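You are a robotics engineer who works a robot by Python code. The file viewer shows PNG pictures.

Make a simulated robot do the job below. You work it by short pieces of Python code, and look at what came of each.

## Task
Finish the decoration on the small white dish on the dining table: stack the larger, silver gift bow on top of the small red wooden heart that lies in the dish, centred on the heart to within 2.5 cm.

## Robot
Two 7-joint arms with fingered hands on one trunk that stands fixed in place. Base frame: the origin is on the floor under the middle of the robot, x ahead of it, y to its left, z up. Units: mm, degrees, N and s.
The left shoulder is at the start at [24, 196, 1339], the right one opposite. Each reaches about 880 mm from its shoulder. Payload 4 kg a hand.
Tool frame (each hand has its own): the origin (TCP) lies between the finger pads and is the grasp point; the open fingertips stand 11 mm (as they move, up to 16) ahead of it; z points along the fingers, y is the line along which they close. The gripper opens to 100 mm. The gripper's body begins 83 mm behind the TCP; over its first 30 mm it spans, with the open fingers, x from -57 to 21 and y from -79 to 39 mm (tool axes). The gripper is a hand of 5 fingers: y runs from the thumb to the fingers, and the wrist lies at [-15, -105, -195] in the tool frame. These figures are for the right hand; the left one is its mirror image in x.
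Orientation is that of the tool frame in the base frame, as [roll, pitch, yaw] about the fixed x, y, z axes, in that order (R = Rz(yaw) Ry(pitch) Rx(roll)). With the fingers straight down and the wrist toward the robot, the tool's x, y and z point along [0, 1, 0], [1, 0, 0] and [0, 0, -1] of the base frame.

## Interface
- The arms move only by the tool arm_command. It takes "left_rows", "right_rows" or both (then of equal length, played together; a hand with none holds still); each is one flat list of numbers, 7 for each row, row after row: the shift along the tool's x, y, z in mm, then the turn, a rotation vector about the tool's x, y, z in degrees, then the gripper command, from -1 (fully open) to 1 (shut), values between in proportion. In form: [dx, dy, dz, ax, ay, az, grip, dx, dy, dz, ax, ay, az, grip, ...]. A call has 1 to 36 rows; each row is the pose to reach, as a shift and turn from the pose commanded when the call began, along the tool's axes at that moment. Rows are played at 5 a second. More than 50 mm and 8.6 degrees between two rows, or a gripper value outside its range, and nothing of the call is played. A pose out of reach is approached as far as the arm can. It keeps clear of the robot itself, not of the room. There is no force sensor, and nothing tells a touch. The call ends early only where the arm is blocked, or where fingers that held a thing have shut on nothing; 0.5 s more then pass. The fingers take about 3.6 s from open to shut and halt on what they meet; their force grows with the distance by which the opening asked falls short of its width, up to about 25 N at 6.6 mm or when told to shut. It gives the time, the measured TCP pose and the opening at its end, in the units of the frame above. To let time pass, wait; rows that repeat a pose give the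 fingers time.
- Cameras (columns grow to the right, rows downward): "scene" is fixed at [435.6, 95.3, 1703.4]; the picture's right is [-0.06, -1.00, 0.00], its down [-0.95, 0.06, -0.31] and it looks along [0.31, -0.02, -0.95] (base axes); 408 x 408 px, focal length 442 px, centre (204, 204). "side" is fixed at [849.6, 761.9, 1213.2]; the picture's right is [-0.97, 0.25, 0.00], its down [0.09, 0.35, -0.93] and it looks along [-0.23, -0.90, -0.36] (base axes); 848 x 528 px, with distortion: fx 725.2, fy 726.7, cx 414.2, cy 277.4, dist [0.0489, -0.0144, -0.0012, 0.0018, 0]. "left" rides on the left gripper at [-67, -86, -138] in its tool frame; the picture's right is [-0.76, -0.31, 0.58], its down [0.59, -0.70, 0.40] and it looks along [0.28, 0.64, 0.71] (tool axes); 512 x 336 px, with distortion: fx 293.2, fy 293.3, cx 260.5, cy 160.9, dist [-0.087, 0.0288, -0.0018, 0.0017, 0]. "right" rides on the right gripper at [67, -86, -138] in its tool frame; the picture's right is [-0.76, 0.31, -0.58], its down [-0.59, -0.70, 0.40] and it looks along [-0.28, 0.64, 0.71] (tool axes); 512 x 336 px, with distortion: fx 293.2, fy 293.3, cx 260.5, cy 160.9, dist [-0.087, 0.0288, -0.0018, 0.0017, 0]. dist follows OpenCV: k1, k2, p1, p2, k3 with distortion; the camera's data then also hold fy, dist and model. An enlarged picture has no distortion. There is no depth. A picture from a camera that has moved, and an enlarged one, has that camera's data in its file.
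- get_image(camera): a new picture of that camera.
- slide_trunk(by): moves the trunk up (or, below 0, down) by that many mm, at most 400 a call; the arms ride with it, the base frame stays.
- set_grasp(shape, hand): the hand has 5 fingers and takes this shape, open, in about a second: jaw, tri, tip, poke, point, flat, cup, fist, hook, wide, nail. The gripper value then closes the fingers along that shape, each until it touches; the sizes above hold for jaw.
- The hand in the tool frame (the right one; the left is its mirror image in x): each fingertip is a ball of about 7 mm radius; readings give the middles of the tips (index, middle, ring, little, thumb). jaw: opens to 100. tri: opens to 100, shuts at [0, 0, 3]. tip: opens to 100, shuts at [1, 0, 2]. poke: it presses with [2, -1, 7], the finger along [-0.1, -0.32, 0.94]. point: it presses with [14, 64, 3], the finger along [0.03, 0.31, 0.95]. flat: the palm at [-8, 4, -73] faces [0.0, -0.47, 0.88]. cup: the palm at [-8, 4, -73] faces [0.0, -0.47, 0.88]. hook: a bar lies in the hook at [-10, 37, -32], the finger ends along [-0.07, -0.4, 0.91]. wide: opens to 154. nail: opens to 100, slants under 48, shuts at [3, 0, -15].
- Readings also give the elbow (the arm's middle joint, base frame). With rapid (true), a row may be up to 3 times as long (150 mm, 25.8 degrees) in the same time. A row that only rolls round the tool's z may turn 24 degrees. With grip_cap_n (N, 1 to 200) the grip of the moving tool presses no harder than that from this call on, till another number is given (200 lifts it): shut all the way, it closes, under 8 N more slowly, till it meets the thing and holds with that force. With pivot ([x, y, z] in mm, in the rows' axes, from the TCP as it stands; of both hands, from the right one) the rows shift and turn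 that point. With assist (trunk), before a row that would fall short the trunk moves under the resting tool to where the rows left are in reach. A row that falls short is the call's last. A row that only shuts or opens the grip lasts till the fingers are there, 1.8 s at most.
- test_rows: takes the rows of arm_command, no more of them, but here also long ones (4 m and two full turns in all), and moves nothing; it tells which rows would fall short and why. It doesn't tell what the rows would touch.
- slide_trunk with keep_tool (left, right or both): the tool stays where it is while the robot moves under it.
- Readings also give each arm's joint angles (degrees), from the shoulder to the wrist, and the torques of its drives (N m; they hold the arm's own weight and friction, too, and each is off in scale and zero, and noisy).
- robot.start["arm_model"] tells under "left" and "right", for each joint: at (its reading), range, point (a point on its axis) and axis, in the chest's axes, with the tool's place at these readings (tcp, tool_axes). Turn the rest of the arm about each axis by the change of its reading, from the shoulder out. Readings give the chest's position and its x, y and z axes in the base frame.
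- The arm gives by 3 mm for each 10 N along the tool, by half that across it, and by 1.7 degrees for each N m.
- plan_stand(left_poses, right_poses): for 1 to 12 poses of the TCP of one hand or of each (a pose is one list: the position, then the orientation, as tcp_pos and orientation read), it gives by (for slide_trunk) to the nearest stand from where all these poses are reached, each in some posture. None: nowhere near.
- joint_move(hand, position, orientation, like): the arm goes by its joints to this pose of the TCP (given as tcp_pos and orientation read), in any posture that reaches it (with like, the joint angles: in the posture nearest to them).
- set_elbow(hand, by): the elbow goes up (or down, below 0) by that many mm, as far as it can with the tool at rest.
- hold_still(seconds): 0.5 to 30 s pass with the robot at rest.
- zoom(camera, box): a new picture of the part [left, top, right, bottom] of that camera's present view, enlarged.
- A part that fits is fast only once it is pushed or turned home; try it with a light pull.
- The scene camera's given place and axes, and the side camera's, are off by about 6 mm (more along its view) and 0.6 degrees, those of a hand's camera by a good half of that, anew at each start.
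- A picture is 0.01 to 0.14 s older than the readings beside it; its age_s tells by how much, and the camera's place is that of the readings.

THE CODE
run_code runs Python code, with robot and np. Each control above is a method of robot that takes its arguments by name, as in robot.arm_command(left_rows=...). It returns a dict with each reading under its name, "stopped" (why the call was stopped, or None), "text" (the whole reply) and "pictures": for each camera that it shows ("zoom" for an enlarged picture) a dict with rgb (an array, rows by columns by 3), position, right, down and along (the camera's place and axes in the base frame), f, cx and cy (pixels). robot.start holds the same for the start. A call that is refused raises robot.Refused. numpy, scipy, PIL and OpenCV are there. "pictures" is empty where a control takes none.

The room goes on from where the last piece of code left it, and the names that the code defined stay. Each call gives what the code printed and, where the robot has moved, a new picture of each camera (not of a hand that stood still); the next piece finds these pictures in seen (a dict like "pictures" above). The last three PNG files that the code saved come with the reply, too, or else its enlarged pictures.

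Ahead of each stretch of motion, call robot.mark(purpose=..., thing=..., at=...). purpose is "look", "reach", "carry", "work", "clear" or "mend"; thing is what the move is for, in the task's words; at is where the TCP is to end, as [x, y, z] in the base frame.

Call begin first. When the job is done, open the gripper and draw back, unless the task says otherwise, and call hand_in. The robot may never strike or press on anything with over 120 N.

Request:
begin()

```text
The code runs in /workdir/runs/start0.
time_s: 0.0
left_tcp_pos: [538.8, 316.4, 1074.2]
left_orientation: [179.9, 0.0, 90.0]
left_width: 99.8
left_shape: jaw
left_fingertips: [[-5.5, 54.0, 0.2], [10.6, 57.0, 3.5], [28.3, 58.4, 0.0], [42.8, 52.6, -21.5], [-0.6, -58.0, 2.7]]
left_joint angles: [26.5, 36.5, -5.7, 108.4, 34.2, -90.4, 15.4]
left_joint torques: [12.45, 7.7, 4.91, 4.56, -0.21, 0.72, 0.01]
left_elbow: [172.0, 396.1, 1102.0]
right_tcp_pos: [594.4, -196.3, 945.1]
right_orientation: [-179.9, 0.1, 90.0]
right_width: 99.9
right_shape: jaw
right_fingertips: [[5.3, 54.9, 0.1], [-11.4, 56.5, 4.5], [-27.8, 57.0, -0.4], [-43.1, 52.6, -20.7], [0.6, -58.3, 2.7]]
right_joint angles: [31.3, 28.1, -30.9, 91.4, 21.3, -71.6, 29.3]
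right_joint torques: [12.37, 4.16, 4.6, 4.6, -0.46, 0.63, 0.01]
right_elbow: [202.8, -345.7, 1083.9]
trunk travel left (down, up): [-535.0, 211.0]
chest position: [4.5, 0.6, 1339.4]
chest axes: [[0.9999, 0.0, -0.0136], [0.0, 1.0, 0.0], [0.0136, 0.0, 0.9999]]
at 0 s; pictures: scene, right, left, side
```

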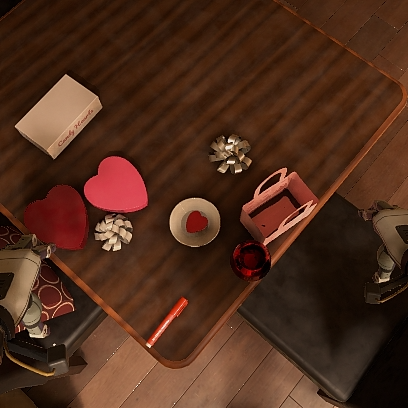

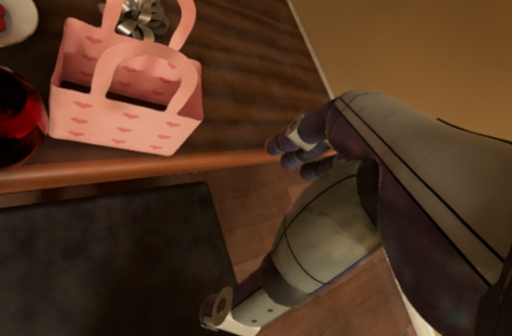

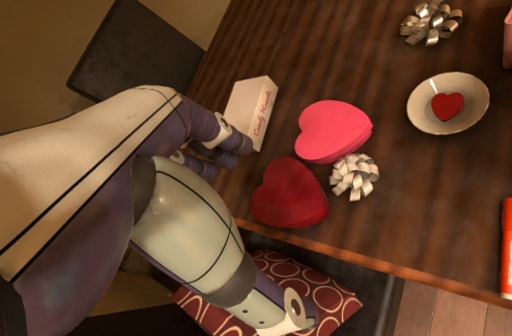

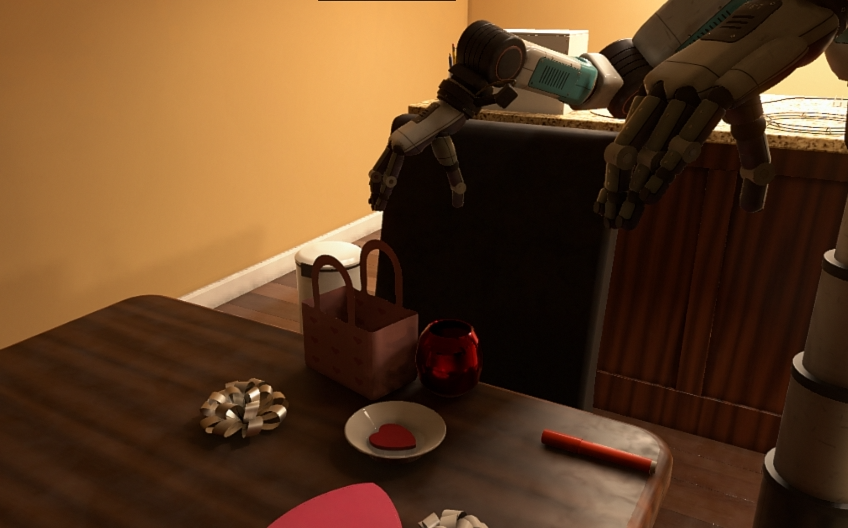

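```python
from PIL import Image
print(robot.start.keys())
print(robot.start['arm_model'])
Z={}
def zm(name,cam,box):
    r=robot.zoom(camera=cam,box=box)
    p=r['pictures']['zoom']; Z[name]=p
    Image.fromarray(p['rgb']).save(name+'.png')
    print(name,{k:v for k,v in p.items() if k!='rgb'},p['rgb'].shape)
zm('s1','scene',[160,120,280,260])
zm('s2','scene',[80,195,150,265])
zm('d1','side',[180,350,470,500])
```

```text
dict_keys(['stopped', 'text', 'time_s', 'left_tcp_pos', 'left_orientation', 'left_width', 'left_shape', 'left_fingertips', 'left_joint angles', 'left_joint torques', 'left_elbow', 'right_tcp_pos', 'right_orientation', 'right_width', 'right_shape', 'right_fingertips', 'right_joint angles', 'right_joint torques', 'right_elbow', 'trunk travel left (down, up)', 'chest position', 'chest axes', 'pictures', 'arm_model'])
{'left': {'at': [26.45, 36.55, -5.73, 108.4, 34.18, -90.38, 15.37], 'range': [[-66.0, 170.0], [-23.0, 147.0], [-147.0, 147.0], [2.0, 144.0], [-164.0, 164.0], [-115.0, 115.0], [-172.0, 172.0]], 'point': [[19.5, 125.2, 0.3], [19.5, 196.1, 0.3], [56.3, 257.4, -73.7], [170.3, 398.1, -234.6], [266.2, 387.7, -191.1], [429.3, 330.8, -62.4], [463.1, 330.8, -105.8]], 'axis': [[0.0, -1.0, 0.0], [0.8951, 0.0, 0.4458], [-0.3581, -0.5955, 0.7191], [0.1748, -0.7993, -0.5749], [-0.7573, 0.264, -0.5973], [-0.2089, -0.9645, -0.1614], [-0.6137, 0.0008, 0.7896]], 'slides': [False, False, False, False, False, False, False], 'tcp': [537.4, 315.6, -255.7], 'tool_axes': [[-0.0003, 1.0, -0.0013], [0.9999, 0.0004, 0.0149], [0.0149, -0.0012, -0.9999]]}, 'right': {'at': [31.34, 28.15, -30.93, 91.42, 21.29, -71.64, 29.32], 'range': [[-66.0, 170.0], [-23.0, 147.0], [-147.0, 147.0], [2.0, 144.0], [-164.0, 164.0], [-115.0, 115.0], [-172.0, 172.0]], 'point': [[19.5, -125.3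, 0.3], [19.5, -196.2, 0.3], [66.7, -244.8, -77.2], [203.1, -344.4, -250.8], [303.5, -311.3, -247.4], [486.0, -211.1, -191.8], [519.7, -211.1, -235.3]], 'axis': [[0.0, -1.0, 0.0], [-0.8539, 0.0, -0.5204], [0.4588, -0.4717, -0.7529], [0.2283, -0.7564, 0.613], [0.8471, 0.4647, 0.2579], [0.387, -0.8719, 0.3], [0.6126, 0.0, -0.7904]], 'slides': [False, False, False, False, False, False, False], 'tcp': [593.9, -196.1, -385.4], 'tool_axes': [[0.0001, 1.0, 0.0001], [0.9999, -0.0001, 0.0136], [0.0136, 0.0001, -0.9999]]}}
s1 {'position': array([ 435.6,   95.3, 1703.4]), 'right': array([-0.0619, -0.9981,  0.    ]), 'down': array([-0.9479,  0.0588, -0.3132]), 'along': array([ 0.3126, -0.0194, -0.9497]), 'f': 1288.2, 'cx': 157.4, 'cy': 244.8, 'age_s': 0.083} (408, 408, 3)
s2 {'position': array([ 435.6,   95.3, 1703.4]), 'right': array([-0.0619, -0.9981,  0.    ]), 'down': array([-0.9479,  0.0588, -0.3132]), 'along': array([ 0.3126, -0.0194, -0.9497]), 'f': 2576.5, 'cx': 722.7, 'cy': 52.5, 'age_s': 0.083} (408, 408, 3)
d1 {'position': array([ 849.6,  761.9, 1213.2]), 'right': array([-0.9678,  0.2518,  0.    ]), 'down': array([ 0.0906,  0.3481, -0.9331]), 'along': array([-0.2349, -0.903 , -0.3597]), 'f': 2126.7, 'cx': 684.4, 'cy': -167.2, 'age_s': 0.105} (527, 848, 3)
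at 0 s; pictures: s1.png, s2.png, d1.png
```

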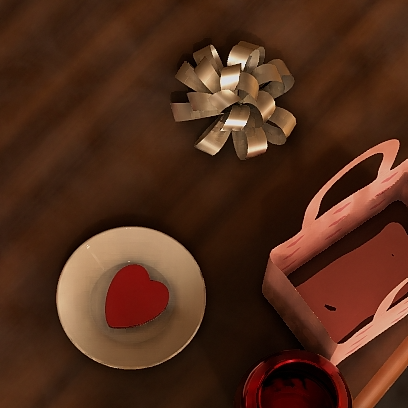

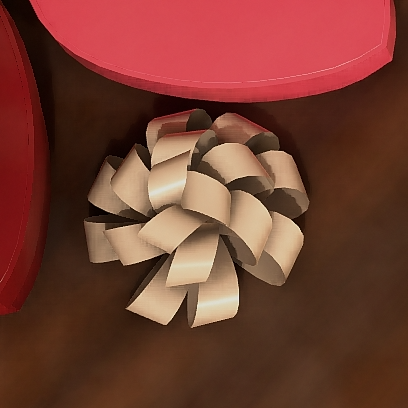

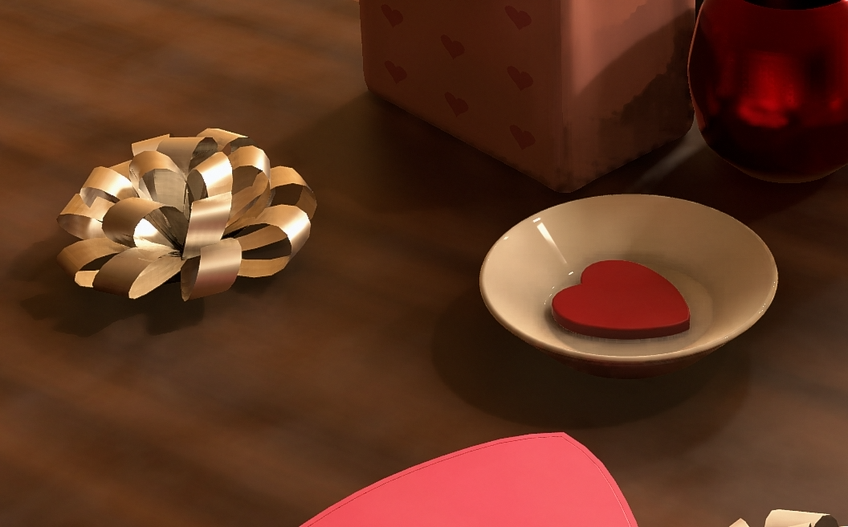

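```python
import cv2
from scipy.spatial.transform import Rotation as Rot
def ray(p,u,v):
    fx=p['f']; fy=p.get('fy',fx)
    if p.get('dist') is not None:
        K=np.array([[fx,0,p['cx']],[0,fy,p['cy']],[0,0,1.]])
        x,y=cv2.undistortPoints(np.array([[[u,v]]],float),K,np.array(p['dist'],float))[0,0]
    else: x,y=(u-p['cx'])/fx,(v-p['cy'])/fy
    d=np.array(p['right'])*x+np.array(p['down'])*y+np.array(p['along'])
    return np.array(p['position'],float),d/np.linalg.norm(d)
def tri(*rs):
    A=np.zeros((3,3));b=np.zeros(3)
    for o,d in rs:
        M=np.eye(3)-np.outer(d,d);A+=M;b+=M@o
    x=np.linalg.solve(A,b)
    return x.round(1),[round(float(np.linalg.norm(np.cross(x-o,d))),1) for o,d in rs]
def onz(p,u,v,z):
    o,d=ray(p,u,v);return (o+d*(z-o[2])/d[2]).round(1)
def proj(p,X):
    X=np.atleast_2d(np.array(X,float))-p['position']
    c=np.stack([X@p['right'],X@p['down'],X@p['along']],1)
    fx=p['f']; fy=p.get('fy',fx)
    K=np.array([[fx,0,p['cx']],[0,fy,p['cy']],[0,0,1.]])
    return cv2.projectPoints(c,np.zeros(3),np.zeros(3),K,np.array(p['dist'] if p.get('dist') is not None else np.zeros(5),float))[0][:,0]
print('heart',tri(ray(Z['s1'],135,296),ray(Z['d1'],622,295)))
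print('heart tip',tri(ray(Z['s1'],109,327),ray(Z['d1'],690,320)))
print('heart notch',tri(ray(Z['s1'],150,280),ray(Z['d1'],582,284)))
print('dish',tri(ray(Z['s1'],131,297),ray(Z['d1'],629,277)))
print('bow',tri(ray(Z['s1'],235,100),ray(Z['d1'],187,215)))
zm('l1','left',[385,0,505,140])
zm('r1','right',[85,0,185,70])
zm('s3','scene',[200,124,260,184])
```

```text
heart (array([702.6,  96.3, 765.7]), [2.0, 2.0])
heart tip (array([680.9, 116.9, 764.2]), [1.2, 1.2])
heart notch (array([715.1,  84.1, 764.8]), [1.7, 1.7])
dish (array([700. ,  99.2, 774.7]), [1.5, 1.5])
bow (array([857.3,   7.9, 771.8]), [1.4, 1.4])
l1 {'position': array([ 452.9,  248.2, 1212.2]), 'right': array([-0.3048, -0.7588, -0.5757]), 'down': array([-0.7037,  0.5866, -0.4007]), 'along': array([ 0.6418,  0.283 , -0.7128]), 'f': 655.9, 'cx': -141.1, 'cy': 379.8, 'age_s': 0.083} (333, 512, 3)
r1 {'position': array([ 507.3, -129.9, 1082.3]), 'right': array([ 0.3077, -0.7555,  0.5784]), 'down': array([-0.7021, -0.5906, -0.3979]), 'along': array([ 0.6421, -0.2836, -0.7122]), 'f': 1275.0, 'cx': 824.3, 'cy': 732.9, 'age_s': 0.087} (333, 512, 3)
s3 {'position': array([ 435.6,   95.3, 1703.4]), 'right': array([-0.0619, -0.9981,  0.    ]), 'down': array([-0.9479,  0.0588, -0.3132]), 'along': array([ 0.3126, -0.0194, -0.9497]), 'f': 3005.9, 'cx': 27.2, 'cy': 544.0, 'age_s': 0.083} (408, 408, 3)
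at 0 s; pictures: l1.png, r1.png, s3.png
```

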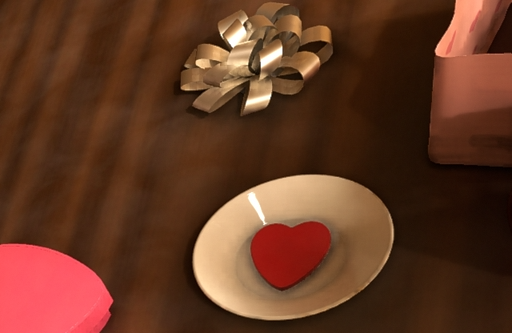

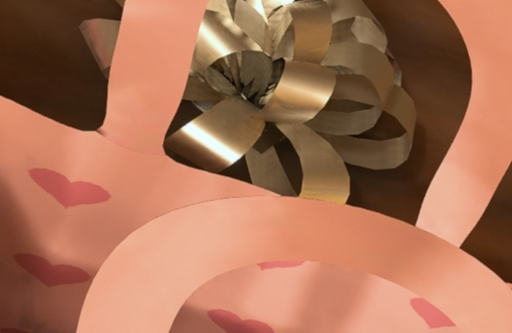

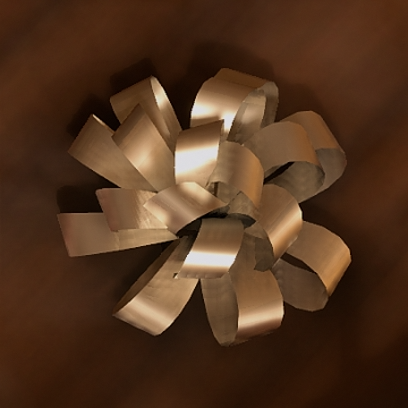

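```python
zm('s4','scene',[220,155,330,290])
zm('d2','side',[280,225,500,410])
zm('d3','side',[185,365,305,450])
```

```text
s4 {'position': array([ 435.6,   95.3, 1703.4]), 'right': array([-0.0619, -0.9981,  0.    ]), 'down': array([-0.9479,  0.0588, -0.3132]), 'along': array([ 0.3126, -0.0194, -0.9497]), 'f': 1335.9, 'cx': -10.6, 'cy': 148.1, 'age_s': 0.083} (408, 408, 3)
d2 {'position': array([ 849.6,  761.9, 1213.2]), 'right': array([-0.9678,  0.2518,  0.    ]), 'down': array([ 0.0906,  0.3481, -0.9331]), 'along': array([-0.2349, -0.903 , -0.3597]), 'f': 2070.1, 'cx': 493.0, 'cy': 149.2, 'age_s': 0.105} (527, 848, 3)
d3 {'position': array([ 849.6,  761.9, 1213.2]), 'right': array([-0.9678,  0.2518,  0.    ]), 'down': array([ 0.0906,  0.3481, -0.9331]), 'along': array([-0.2349, -0.903 , -0.3597]), 'f': 4515.0, 'cx': 1474.6, 'cy': -543.0, 'age_s': 0.105} (527, 848, 3)
at 0 s; pictures: s4.png, d2.png, d3.png
```

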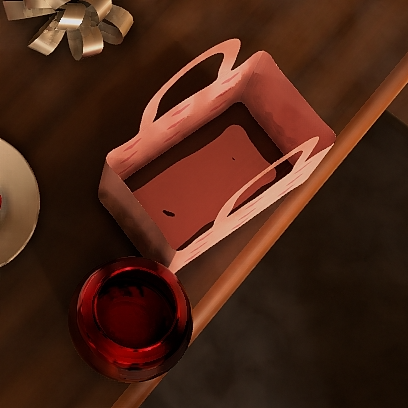

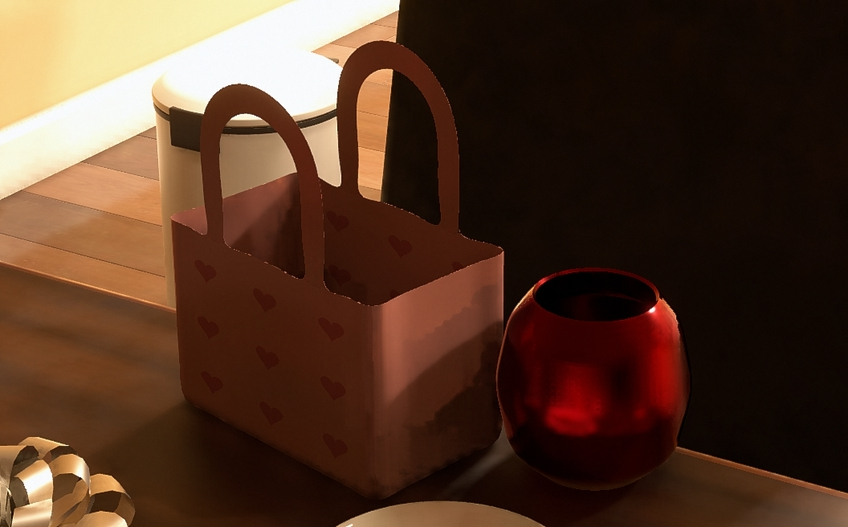

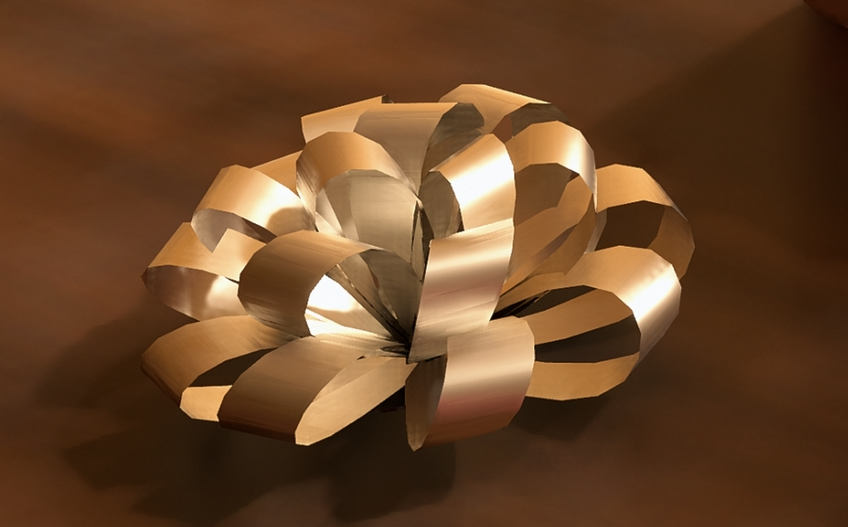

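```python
T=lambda a,pa,b,pb: tri(ray(Z[a],*pa),ray(Z[b],*pb))
print('bag top near',T('s4',(106,157),'d2',(375,305)))
print('bag bot near',T('s4',(99,195),'d2',(375,499)))
print('bag top farL',T('s4',(263,51),'d2',(172,216)))
print('bag top c3',T('s4',(172,272),'d2',(503,250)))
print('handle1 top',T('s4',(195,62),'d2',(245,85)))
print('handle2 top',T('s4',(270,167),'d2',(385,42)))
print('vase',T('s4',(136,308),'d2',(596,294)))
# bow outline
for uv in [(56,213),(70,257),(113,315),(157,335),(222,346),(282,322),(320,310),(351,258),(346,160),(315,112),(275,83),(222,69),(153,76),(110,98),(93,114),(67,151)]:
    print(uv,onz(Z['s3'],*uv,768))
S=robot.start['pictures']
print('white bow',[onz(Z['s2'],*uv,768) for uv in [(84,225),(308,210),(185,110),(190,328)]])
for yaw in [90,75,60,45,30]:
    try:
        r=robot.plan_stand(left_poses=[[857,8,765,180,0,yaw],[857,8,860,180,0,yaw],[701,98,785,180,0,yaw],[701,98,900,180,0,yaw]])
        print('L',yaw,r['text'])
    except Exception as e: print(e)
for yaw in [75,90,105,120]:
    try:
        r=robot.plan_stand(right_poses=[[857,8,765,180,0,yaw],[857,8,860,180,0,yaw],[701,98,785,180,0,yaw],[701,98,900,180,0,yaw]])
        print('R',yaw,r['text'])
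    except Exception as e: print(e)
```

```text
bag top near (array([7.041e+02, 6.000e-01, 8.470e+02]), [2.3, 2.3])
bag bot near (array([705. ,  -2.1, 753.7]), [1.8, 1.8])
bag top farL (array([ 774.2, -114.7,  847.1]), [2.0, 2.0])
bag top c3 (array([631. , -39. , 844.1]), [5.8, 5.8])
handle1 top (array([742.4, -53.2, 926.5]), [2.3, 2.3])
handle2 top (array([672.7, -92. , 926.7]), [4.2, 4.2])
vase (array([603.8, -11.5, 834.2]), [1.2, 1.2])
(56, 213) [861.2  59.1 768. ]
(70, 257) [844.6  55.4 768. ]
(113, 315) [822.6  42.4 768. ]
(157, 335) [814.5  28.2 768. ]
(222, 346) [809.2   6.7 768. ]
(282, 322) [816.6 -14.1 768. ]
(320, 310) [820.1 -27.2 768. ]
(351, 258) [838.4 -39.4 768. ]
(346, 160) [874.8 -41.2 768. ]
(315, 112) [893.5 -32.3 768. ]
(275, 83) [905.4 -19.5 768. ]
(222, 69) [911.9  -1.7 768. ]
(153, 76) [910.7  22.3 768. ]
(110, 98) [903.2  37.7 768. ]
(93, 114) [897.5  44.  768. ]
(67, 151) [884.1  53.8 768. ]
white bow [array([690.5, 318.8, 768. ]), array([691.1, 235.1, 768. ]), array([733.2, 281.3, 768. ]), array([648.8, 279.2, 768. ])]
L 90 by: None
L 75 by: None
L 60 by: None
L 45 by: None
L 30 by: None
R 75 by: None
R 90 by: None
R 105 by: None
R 120 by: None
at 0 s; pictures: scene, side
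```

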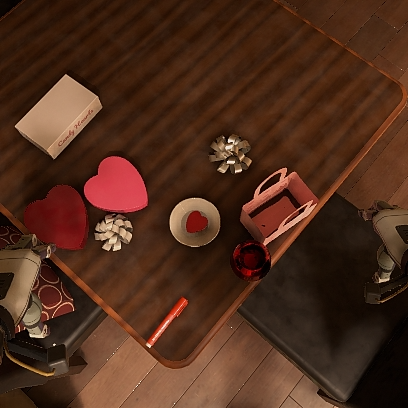

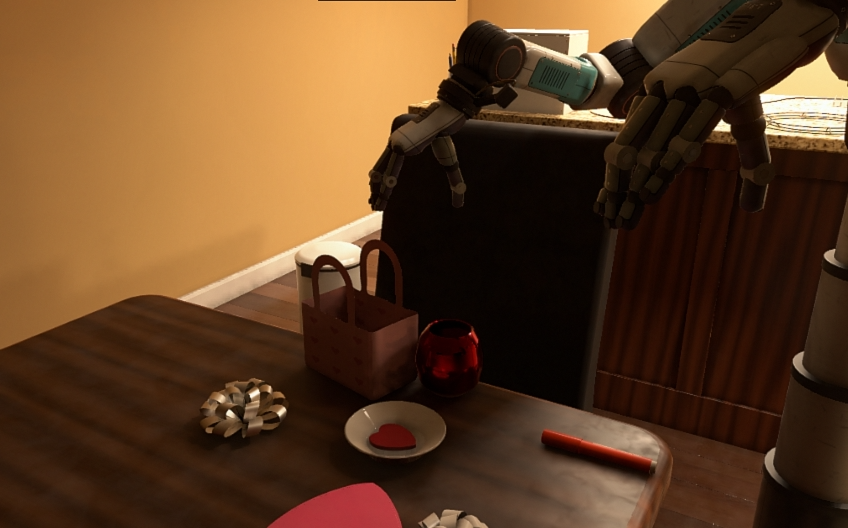

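```python
def ps(hand,poses):
    try:
        r=robot.plan_stand(**{hand+'_poses':[list(map(float,p)) for p in poses]})
        return r.get('by')
    except Exception as e: return str(e)
r=robot.plan_stand(left_poses=[[701,98,785,180,0,80]]);print(r)
for x in [650,680,700,720,740,760,780,800,820,840,860]:
    print(x,ps('left',[[x,8,770,180,0,70]]),ps('right',[[x,8,770,180,0,110]]))
```

```text
{'stopped': None, 'text': 'by: -300.0', 'by': -300.0, 'pictures': {}}
650 -300.0 -300.0
680 -400.0 -400.0
700 -400.0 -400.0
720 -500.0 -500.0
740 -500.0 -500.0
760 -500.0 -500.0
780 -500.0 -500.0
800 -500.0 -500.0
820 -500.0 -500.0
840 None None
860 None None
at 0 s; pictures: scene, side
```

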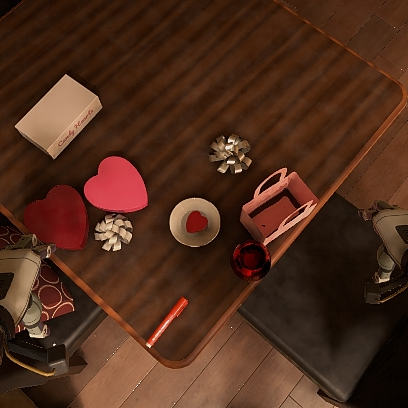

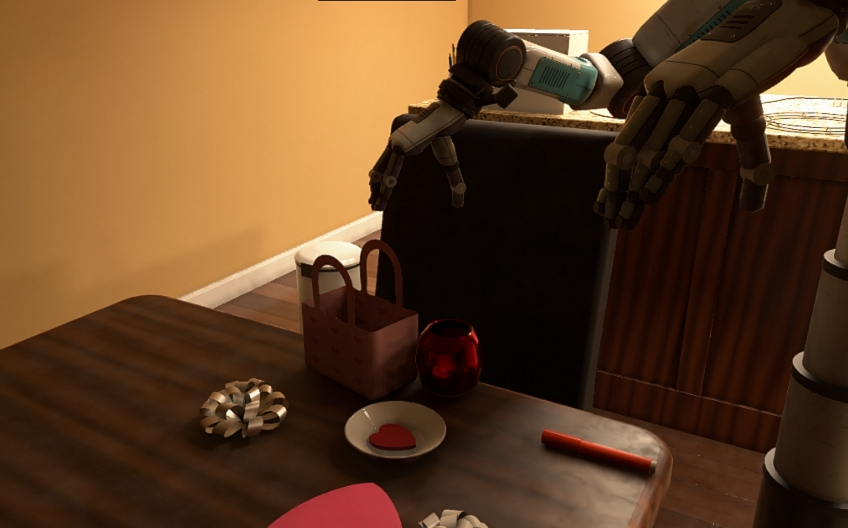

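```python
AM=robot.start['arm_model']
def fk(hand,q,chest_p,chest_R,all=False):
    m=AM[hand]; R=np.eye(3);t=np.zeros(3);pts=[]
    for i in range(7):
        p=np.array(m['point'][i]);a=np.array(m['axis'][i]);a=a/np.linalg.norm(a)
        pts.append(R@p+t)
        Ri=Rot.from_rotvec(a*np.radians(q[i]-m['at'][i])).as_matrix()
        t=t+R@(p-Ri@p);R=R@Ri
    P=R@np.array(m['tcp'])+t; A=R@np.array(m['tool_axes']).T
    P=chest_R@P+chest_p;A=chest_R@A
    if all: return P,A,[chest_R@p+chest_p for p in pts]
    return P,A
cp=np.array(robot.start['chest position']);cR=np.array(robot.start['chest axes']).T
P,A,pts=fk('left',robot.start['left_joint angles'],cp,cR,True);print(P,A.round(3),np.round(pts))
for e in [2,10,20,30,40,50,60]:
    q=list(robot.start['left_joint angles']);q[3]=e
    P,A,pts=fk('left',q,cp,cR,True);print(e,np.linalg.norm(pts[5]-pts[1]))
def ori(head,tilt=0,side=0):
    # head: heading of tool y; tilt: fingers lean forward ; side: about tool y
    R=Rot.from_euler('xyz',[180,0,90+head],degrees=True)*Rot.from_euler('x',-tilt,degrees=True)*Rot.from_euler('y',side,degrees=True)
    return R
def pose(p,R): return list(p)+list(R.as_euler('xyz',degrees=True))
print(ori(0,20).as_matrix().round(2))
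for tilt in [0,5,10,15,20,30,40]:
    print(tilt,[ps('left',[pose([860,8,770],ori(h,tilt))]) for h in [0,-10,-20,-30,-40]])
for z in [700,770,850,950,1050,1144]:
    out=[]
    for x in range(680,921,20):
        out.append((x,ps('left',[pose([x,181,z],ori(0))])))
    print(z,out)
```

```text
[ 538.60042963  315.87471611 1076.87314237] [[-0.001  1.     0.002]
 [ 1.     0.001 -0.003]
 [-0.003  0.002 -1.   ]] [[  24.  126. 1339.]
 [  24.  197. 1339.]
 [  60.  258. 1265.]
 [ 172.  398. 1102.]
 [ 268.  388. 1145.]
 [ 433.  331. 1272.]
 [ 466.  331. 1228.]]
2 660.9385474487171
10 662.7694834180886
20 660.5250619565237
30 653.2616926330651
40 641.0349323466093
50 623.9383289224417
60 602.1027543499868
[[ 0.    0.94  0.34]
 [ 1.   -0.   -0.  ]
 [-0.    0.34 -0.94]]
0 [None, None, None, None, None]
5 [None, -500.0, None, None, None]
10 [-500.0, -500.0, -500.0, -500.0, None]
15 [-500.0, -500.0, -500.0, -500.0, -500.0]
20 [-500.0, -500.0, -500.0, -500.0, -500.0]
30 [-500.0, -500.0, -500.0, -500.0, -500.0]
40 [-500.0, -500.0, -500.0, -500.0, -500.0]
700 [(680, -300.0), (700, -400.0), (720, -400.0), (740, -400.0), (760, -500.0), (780, -500.0), (800, -500.0), (820, -500.0), (840, -500.0), (860, -500.0), (880, None), (900, None), (920, None)]
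770 [(680, -300.0), (700, -300.0), (720, -400.0), (740, -400.0), (760, -500.0), (780, -500.0), (800, -500.0), (820, -500.0), (840, -500.0), (860, -500.0), (880, None), (900, None), (920, None)]
850 [(680, -200.0), (700, -300.0), (720, -400.0), (740, -500.0), (760, -500.0), (780, -500.0), (800, -500.0), (820, -500.0), (840, -500.0), (860, None), (880, None), (900, None), (920, None)]
950 [(680, -200.0), (700, -300.0), (720, -300.0), (740, -300.0), (760, -300.0), (780, -300.0), (800, -400.0), (820, None), (840, None), (860, None), (880, None), (900, None), (920, None)]
1050 [(680, -100.0), (700, -200.0), (720, -200.0), (740, -200.0), (760, -200.0), (780, None), (800, None), (820, None), (840, None), (860, None), (880, None), (900, None), (920, None)]
1144 [(680, 0.0), (700, 0.0), (720, 0.0), (740, 0.0), (760, None), (780, None), (800, None), (820, None), (840, None), (860, None), (880, None), (900, None), (920, None)]
at 0 s; pictures: scene, side
```

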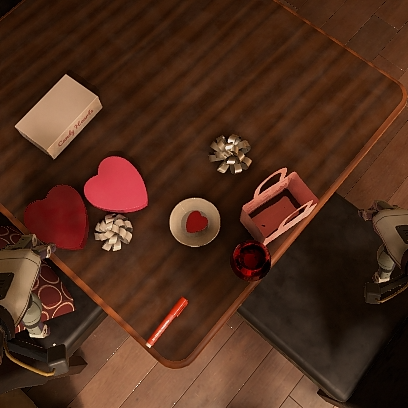

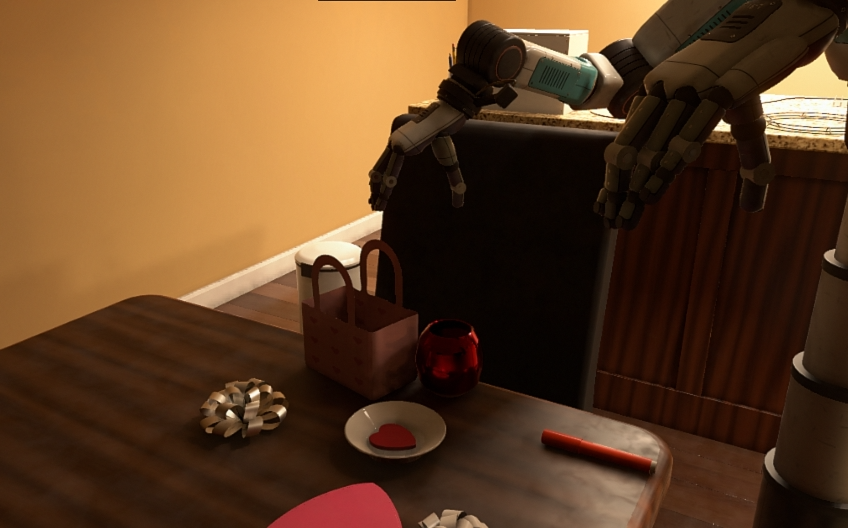

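```python
def Rof(o): return Rot.from_euler('xyz',o,degrees=True)
def rel(p0,R0,p,R,g):
    return list(R0.inv().apply(np.array(p,float)-np.array(p0,float)))+list((R0.inv()*R).as_rotvec(degrees=True))+[g]
p0=np.array(robot.start['left_tcp_pos']);R0=Rof(robot.start['left_orientation'])
for x in [740,760,770,780,790,800]:
    r=robot.test_rows(left_rows=[float(v) for v in rel(p0,R0,[x,181,1144],ori(0),-1)]);print(x,r['text'])
B=[]
for z in [450,550,650,750,850,900,950,1000,1050,1100,1150,1250]:
    lo,hi=700,940
    for i in range(7):
        m=(lo+hi)/2
        b=ps('left',[pose([m,181,z],ori(0))])
        if b is None: hi=m
        else: lo=m;bb=b
    B.append((z,lo,bb));print(z,lo,bb)
zm('h1','side',[350,0,650,220])
zm('h2','scene',[0,220,110,408])
zm('h3','scene',[330,180,408,320])
```

```text
740 every row is in reach
left fingertips at the last pose, as now bent (base frame): [[795.0, 174.0, 1145.0], [797.0, 191.0, 1141.0], [798.0, 208.0, 1145.0], [793.0, 223.0, 1166.0], [682.0, 180.0, 1142.0]]
760 every row is in reach
left fingertips at the last pose, as now bent (base frame): [[815.0, 174.0, 1145.0], [817.0, 191.0, 1141.0], [818.0, 208.0, 1145.0], [813.0, 223.0, 1166.0], [702.0, 180.0, 1142.0]]
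770 every row is in reach
left fingertips at the last pose, as now bent (base frame): [[825.0, 174.0, 1145.0], [827.0, 191.0, 1141.0], [828.0, 208.0, 1145.0], [823.0, 223.0, 1166.0], [712.0, 180.0, 1142.0]]
780 every row is in reach
left fingertips at the last pose, as now bent (base frame): [[835.0, 174.0, 1145.0], [837.0, 191.0, 1141.0], [838.0, 208.0, 1145.0], [833.0, 224.0, 1166.0], [722.0, 180.0, 1142.0]]
790 every row is in reach
left fingertips at the last pose, as now bent (base frame): [[845.0, 174.0, 1145.0], [847.0, 191.0, 1141.0], [848.0, 208.0, 1145.0], [843.0, 224.0, 1166.0], [732.0, 180.0, 1142.0]]
800 left hand would fall short: row 1 (row 1: the arm is stretched; short by 9.0 mm and 0.0 degrees; no clear posture reaches the last pose from here; it does with the tool turned by [21.0, -21.0, 0.0] degrees about the base axes; with assist the robot looks for a place from which the rows are in reach)
left fingertips at the last pose, as now bent (base frame): [[855.0, 174.0, 1145.0], [857.0, 191.0, 1141.0], [858.0, 208.0, 1145.0], [853.0, 224.0, 1166.0], [742.0, 180.0, 1142.0]]
450 851.875 -500.0
550 872.5 -500.0
650 878.125 -500.0
750 868.75 -500.0
850 840.625 -500.0
900 820.0 -500.0
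950 803.125 -400.0
1000 786.25 -300.0
1050 773.125 -200.0
1100 763.75 -100.0
1150 758.125 0.0
1250 754.375 100.0
h1 {'position': array([ 849.6,  761.9, 1213.2]), 'right': array([-0.9678,  0.2518,  0.    ]), 'down': array([ 0.0906,  0.3481, -0.9331]), 'along': array([-0.2349, -0.903 , -0.3597]), 'f': 1754.9, 'cx': 218.3, 'cy': 664.2, 'age_s': 0.105} (527, 848, 3)
h2 {'position': array([ 435.6,   95.3, 1703.4]), 'right': array([-0.0619, -0.9981,  0.    ]), 'down': array([-0.9479,  0.0588, -0.3132]), 'along': array([ 0.3126, -0.0194, -0.9497]), 'f': 959.3, 'cx': 442.7, 'cy': -34.7, 'age_s': 0.083} (408, 408, 3)
h3 {'position': array([ 435.6,   95.3, 1703.4]), 'right': array([-0.0619, -0.9981,  0.    ]), 'down': array([-0.9479,  0.0588, -0.3132]), 'along': array([ 0.3126, -0.0194, -0.9497]), 'f': 1288.2, 'cx': -186.5, 'cy': 69.9, 'age_s': 0.083} (408, 408, 3)
at 0 s; pictures: scene, side, h1.png, h2.png, h3.png
```

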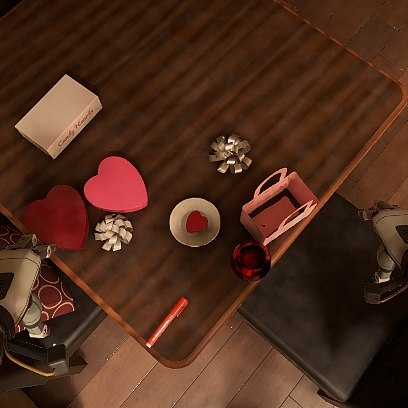

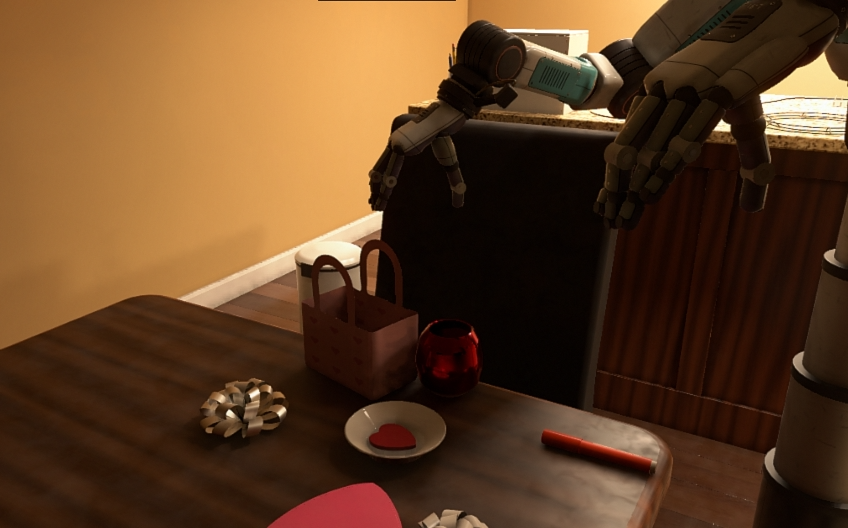

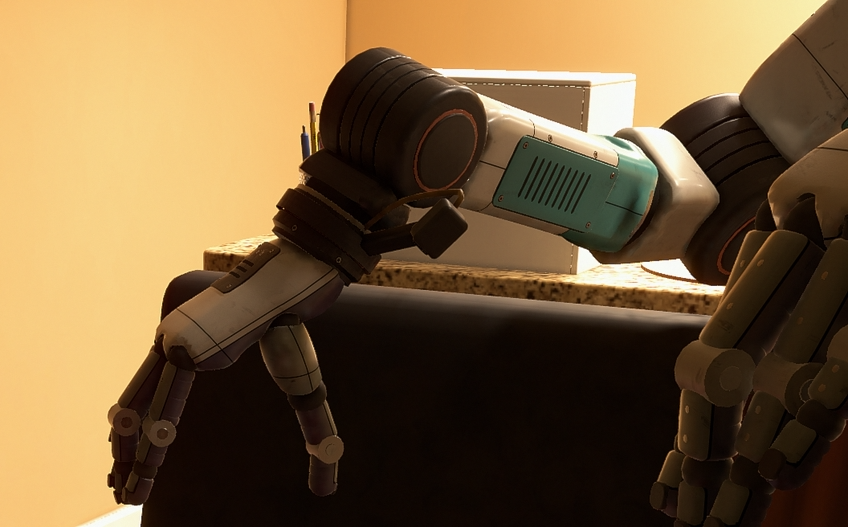

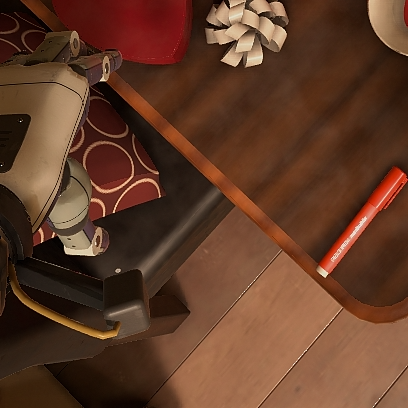

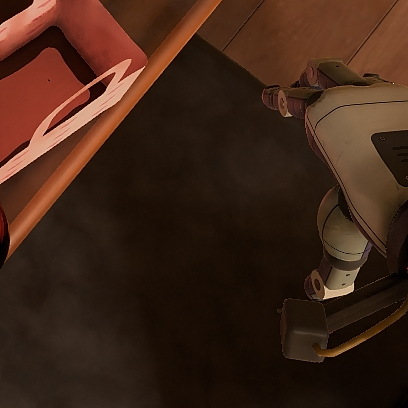

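```python
def bright(p,name,s=2,g=0.45):
    a=(255*(p['rgb']/255.)**g).astype(np.uint8)
    Image.fromarray(a).resize((int(a.shape[1]*s),int(a.shape[0]*s)),Image.BICUBIC).save(name)
bright(S['scene'],'b1.png',2.5);bright(S['left'],'b2.png',2);bright(S['side'],'b3.png',1.5)
for uv in [(0,205),(80,286),(158,362),(175,368),(192,362),(260,281),(335,192),(406,105)]: print('table',uv,onz(S['scene'],*uv,748))
for uv in [(237,310),(345,407),(334,193),(104,312),(70,352)]: print('seat',uv,onz(S['scene'],*uv,480))
print(tri(ray(S['scene'],334,193),ray(S['right'],207,182)))
```

```text
table (0, 205) [776.4 539.  748. ]
table (80, 286) [581.7 352.7 748. ]
table (158, 362) [417.8 190.2 748. ]
table (175, 368) [404.2 156.2 748. ]
table (192, 362) [413.5 121.1 748. ]
table (260, 281) [568.4 -33.7 748. ]
table (335, 192) [ 760.4 -226.3  748. ]
table (406, 105) [ 975.1 -435.6  748. ]
seat (237, 310) [531.9   0.  480. ]
seat (345, 407) [ 276.2 -252.4  480. ]
seat (334, 193) [ 848.6 -313.1  480. ]
seat (104, 312) [548.8 358.5 480. ]
seat (70, 352) [451.8 446.7 480. ]
(array([ 779.1, -236.4,  665.5]), [14.9, 14.9])
at 0 s; pictures: b1.png, b2.png, b3.png
```

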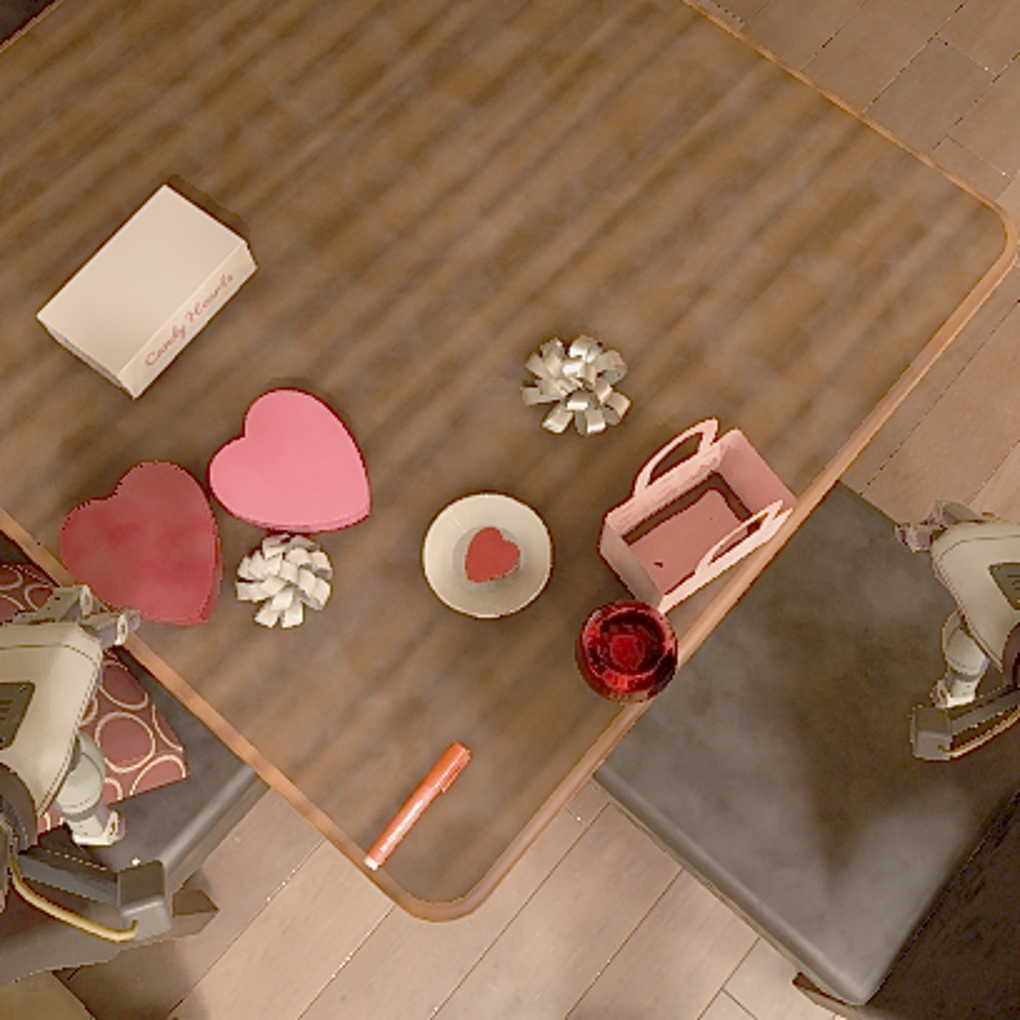

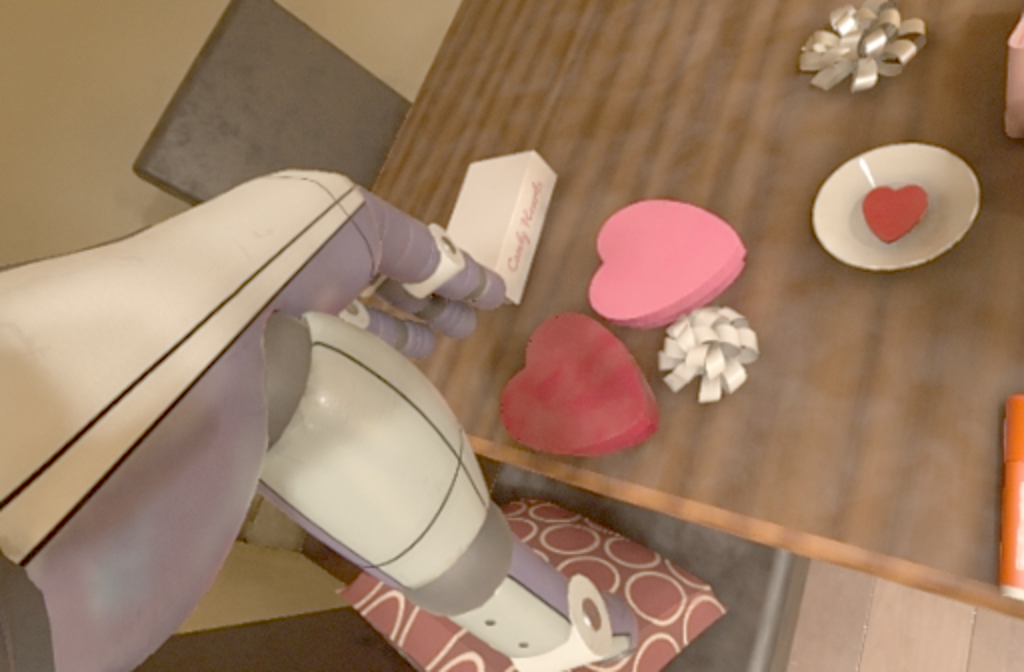

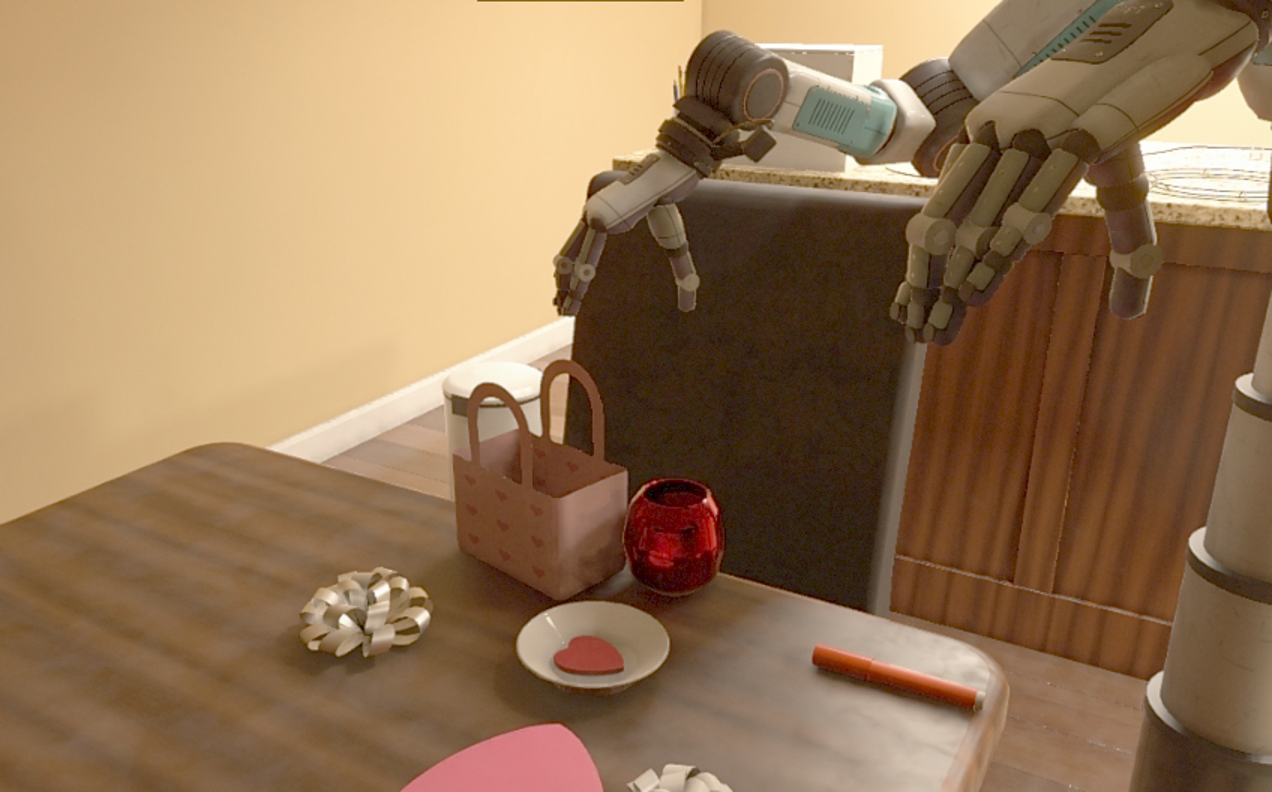

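```python
def onplane(p,u,v,P0,n):
    o,d=ray(p,u,v);return (o+d*((np.array(P0)-o)@n)/(d@n)).round(1)
for zs in [440,480,520]:
    a=onz(S['scene'],595/2.5,778/2.5,zs);b=onz(S['scene'],845/2.5,1003/2.5,zs)
    d=(b-a)/np.linalg.norm(b-a);n=np.array([d[1],-d[0],0])
    c=onz(S['scene'],838/2.5,485/2.5,zs)
    print(zs,a,b,d,'width',(c-a)@n, 'far side by right cam',onz(S['right'],212,190,zs),onz(S['right'],238,280,zs),(onz(S['right'],212,190,zs)-a)@n)
    print(' back foot',onz(S['scene'],875/2.5,1000/2.5,zs),onz(S['scene'],1018/2.5,800/2.5,zs))
    for uv in [(890,610),(868,605),(925,350),(905,350),(925,200),(945,205)]:
        print('  near',uv,onplane(S['side'],uv[0]/1.5,uv[1]/1.5,a,n))
    for uv in [(590,178),(605,171),(575,320),(565,440)]:
        print('  far',uv,onplane(S['side'],uv[0]/1.5,uv[1]/1.5,c,n))
    a=onz(S['scene'],268/2.5,785/2.5,zs);b=onz(S['scene'],175/2.5,895/2.5,zs)
    print(' left seat side',a,b,onz(S['left'],808/2,560/2,zs),onz(S['left'],785/2,670/2,zs))
zm('c1','scene',[0,310,110,408]);bright(Z['c1'],'c1.png',2)
zm('c2','scene',[300,300,408,408]);bright(Z['c2'],'c2.png',2)
bright(S['right'],'b4.png',2)
```

```text
440 [531.6  -5.6 440. ] [ 285.9 -247.7  440. ] [-0.71230588 -0.70186917  0.        ] width -460.3685109524481 far side by right cam [ 901.9 -294.2  440. ] [ 735.8 -456.3  440. ] -465.47363070308296
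 back foot [ 286.8 -279.6  440. ] [ 478.9 -471.4  440. ]
  near (890, 610) [ 220.4 -312.3  489.7]
  near (868, 605) [ 289.4 -244.3  546.6]
  near (925, 350) [ 193.6 -338.6  822.1]
  near (905, 350) [ 253.3 -279.9  845. ]
  near (925, 200) [ 240.7 -292.2 1007.3]
  near (945, 205) [ 181.  -351.   988.9]
  far (590, 178) [ 522.4 -661.   987.4]
  far (605, 171) [ 495.4 -687.6  991.6]
  far (575, 320) [ 551.9 -631.9  803.7]
  far (565, 440) [ 573.4 -610.8  638.7]
 left seat side [546.6 358.2 440. ] [436.9 457.7 440. ] [579.5 344.7 440. ] [491.5 430.8 440. ]
480 [528.6  -2.4 480. ] [ 290.7 -236.8  480. ] [-0.71232727 -0.70184746  0.        ] width -445.7321559397639 far side by right cam [ 877.3 -284.   480. ] [ 721.6 -435.9  480. ] -445.3255694758429
 back foot [ 291.5 -267.7  480. ] [ 477.5 -453.4  480. ]
  near (890, 610) [ 228.9 -297.7  499.6]
  near (868, 605) [ 297.  -230.6  555.6]
  near (925, 350) [ 202.5 -323.7  827.4]
  near (905, 350) [ 261.4 -265.7  850. ]
  near (925, 200) [ 249.  -277.9 1010.1]
  near (945, 205) [ 190.1 -335.9  992. ]
  far (590, 178) [ 530.3 -626.5  992.9]
  far (605, 171) [ 504.  -652.4  997. ]
  far (575, 320) [ 559.2 -598.   813.6]
  far (565, 440) [ 580.1 -577.4  652.7]
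 left seat side [543.  349.9 480. ] [436.9 446.2 480. ] [573.  339.7 480. ] [489.5 421.4 480. ]
520 [525.5   0.8 520. ] [ 295.4 -226.   520. ] [-0.71219535 -0.70198133  0.        ] width -431.2383673464247 far side by right cam [ 852.8 -273.8  520. ] [ 707.3 -415.6  520. ] -425.3273316875659
 back foot [ 296.3 -255.8  520. ] [ 476.2 -435.5  520. ]
  near (890, 610) [ 237.5 -283.1  509.4]
  near (868, 605) [ 304.6 -216.9  564.7]
  near (925, 350) [ 211.4 -308.8  832.7]
  near (905, 350) [ 269.4 -251.6  855. ]
  near (925, 200) [ 257.2 -263.6 1012.9]
  near (945, 205) [ 199.2 -320.9  995. ]
  far (590, 178) [ 538.2 -592.2  998.3]
  far (605, 171) [ 512.5 -617.5 1002.3]
  far (575, 320) [ 566.3 -564.5  823.5]
  far (565, 440) [ 586.7 -544.4  666.5]
 left seat side [539.5 341.5 520. ] [436.8 434.7 520. ] [566.4 334.7 520. ] [487.5 411.9 520. ]
c1 {'position': array([ 435.6,   95.3, 1703.4]), 'right': array([-0.0619, -0.9981,  0.    ]), 'down': array([-0.9479,  0.0588, -0.3132]), 'along': array([ 0.3126, -0.0194, -0.9497]), 'f': 1639.6, 'cx': 756.7, 'cy': -348.7, 'age_s': 0.083} (408, 408, 3)
c2 {'position': array([ 435.6,   95.3, 1703.4]), 'right': array([-0.0619, -0.9981,  0.    ]), 'down': array([-0.9479,  0.0588, -0.3132]), 'along': array([ 0.3126, -0.0194, -0.9497]), 'f': 1669.9, 'cx': -362.7, 'cy': -362.7, 'age_s': 0.083} (408, 408, 3)
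at 0 s; pictures: c1.png, c2.png, b4.png
```

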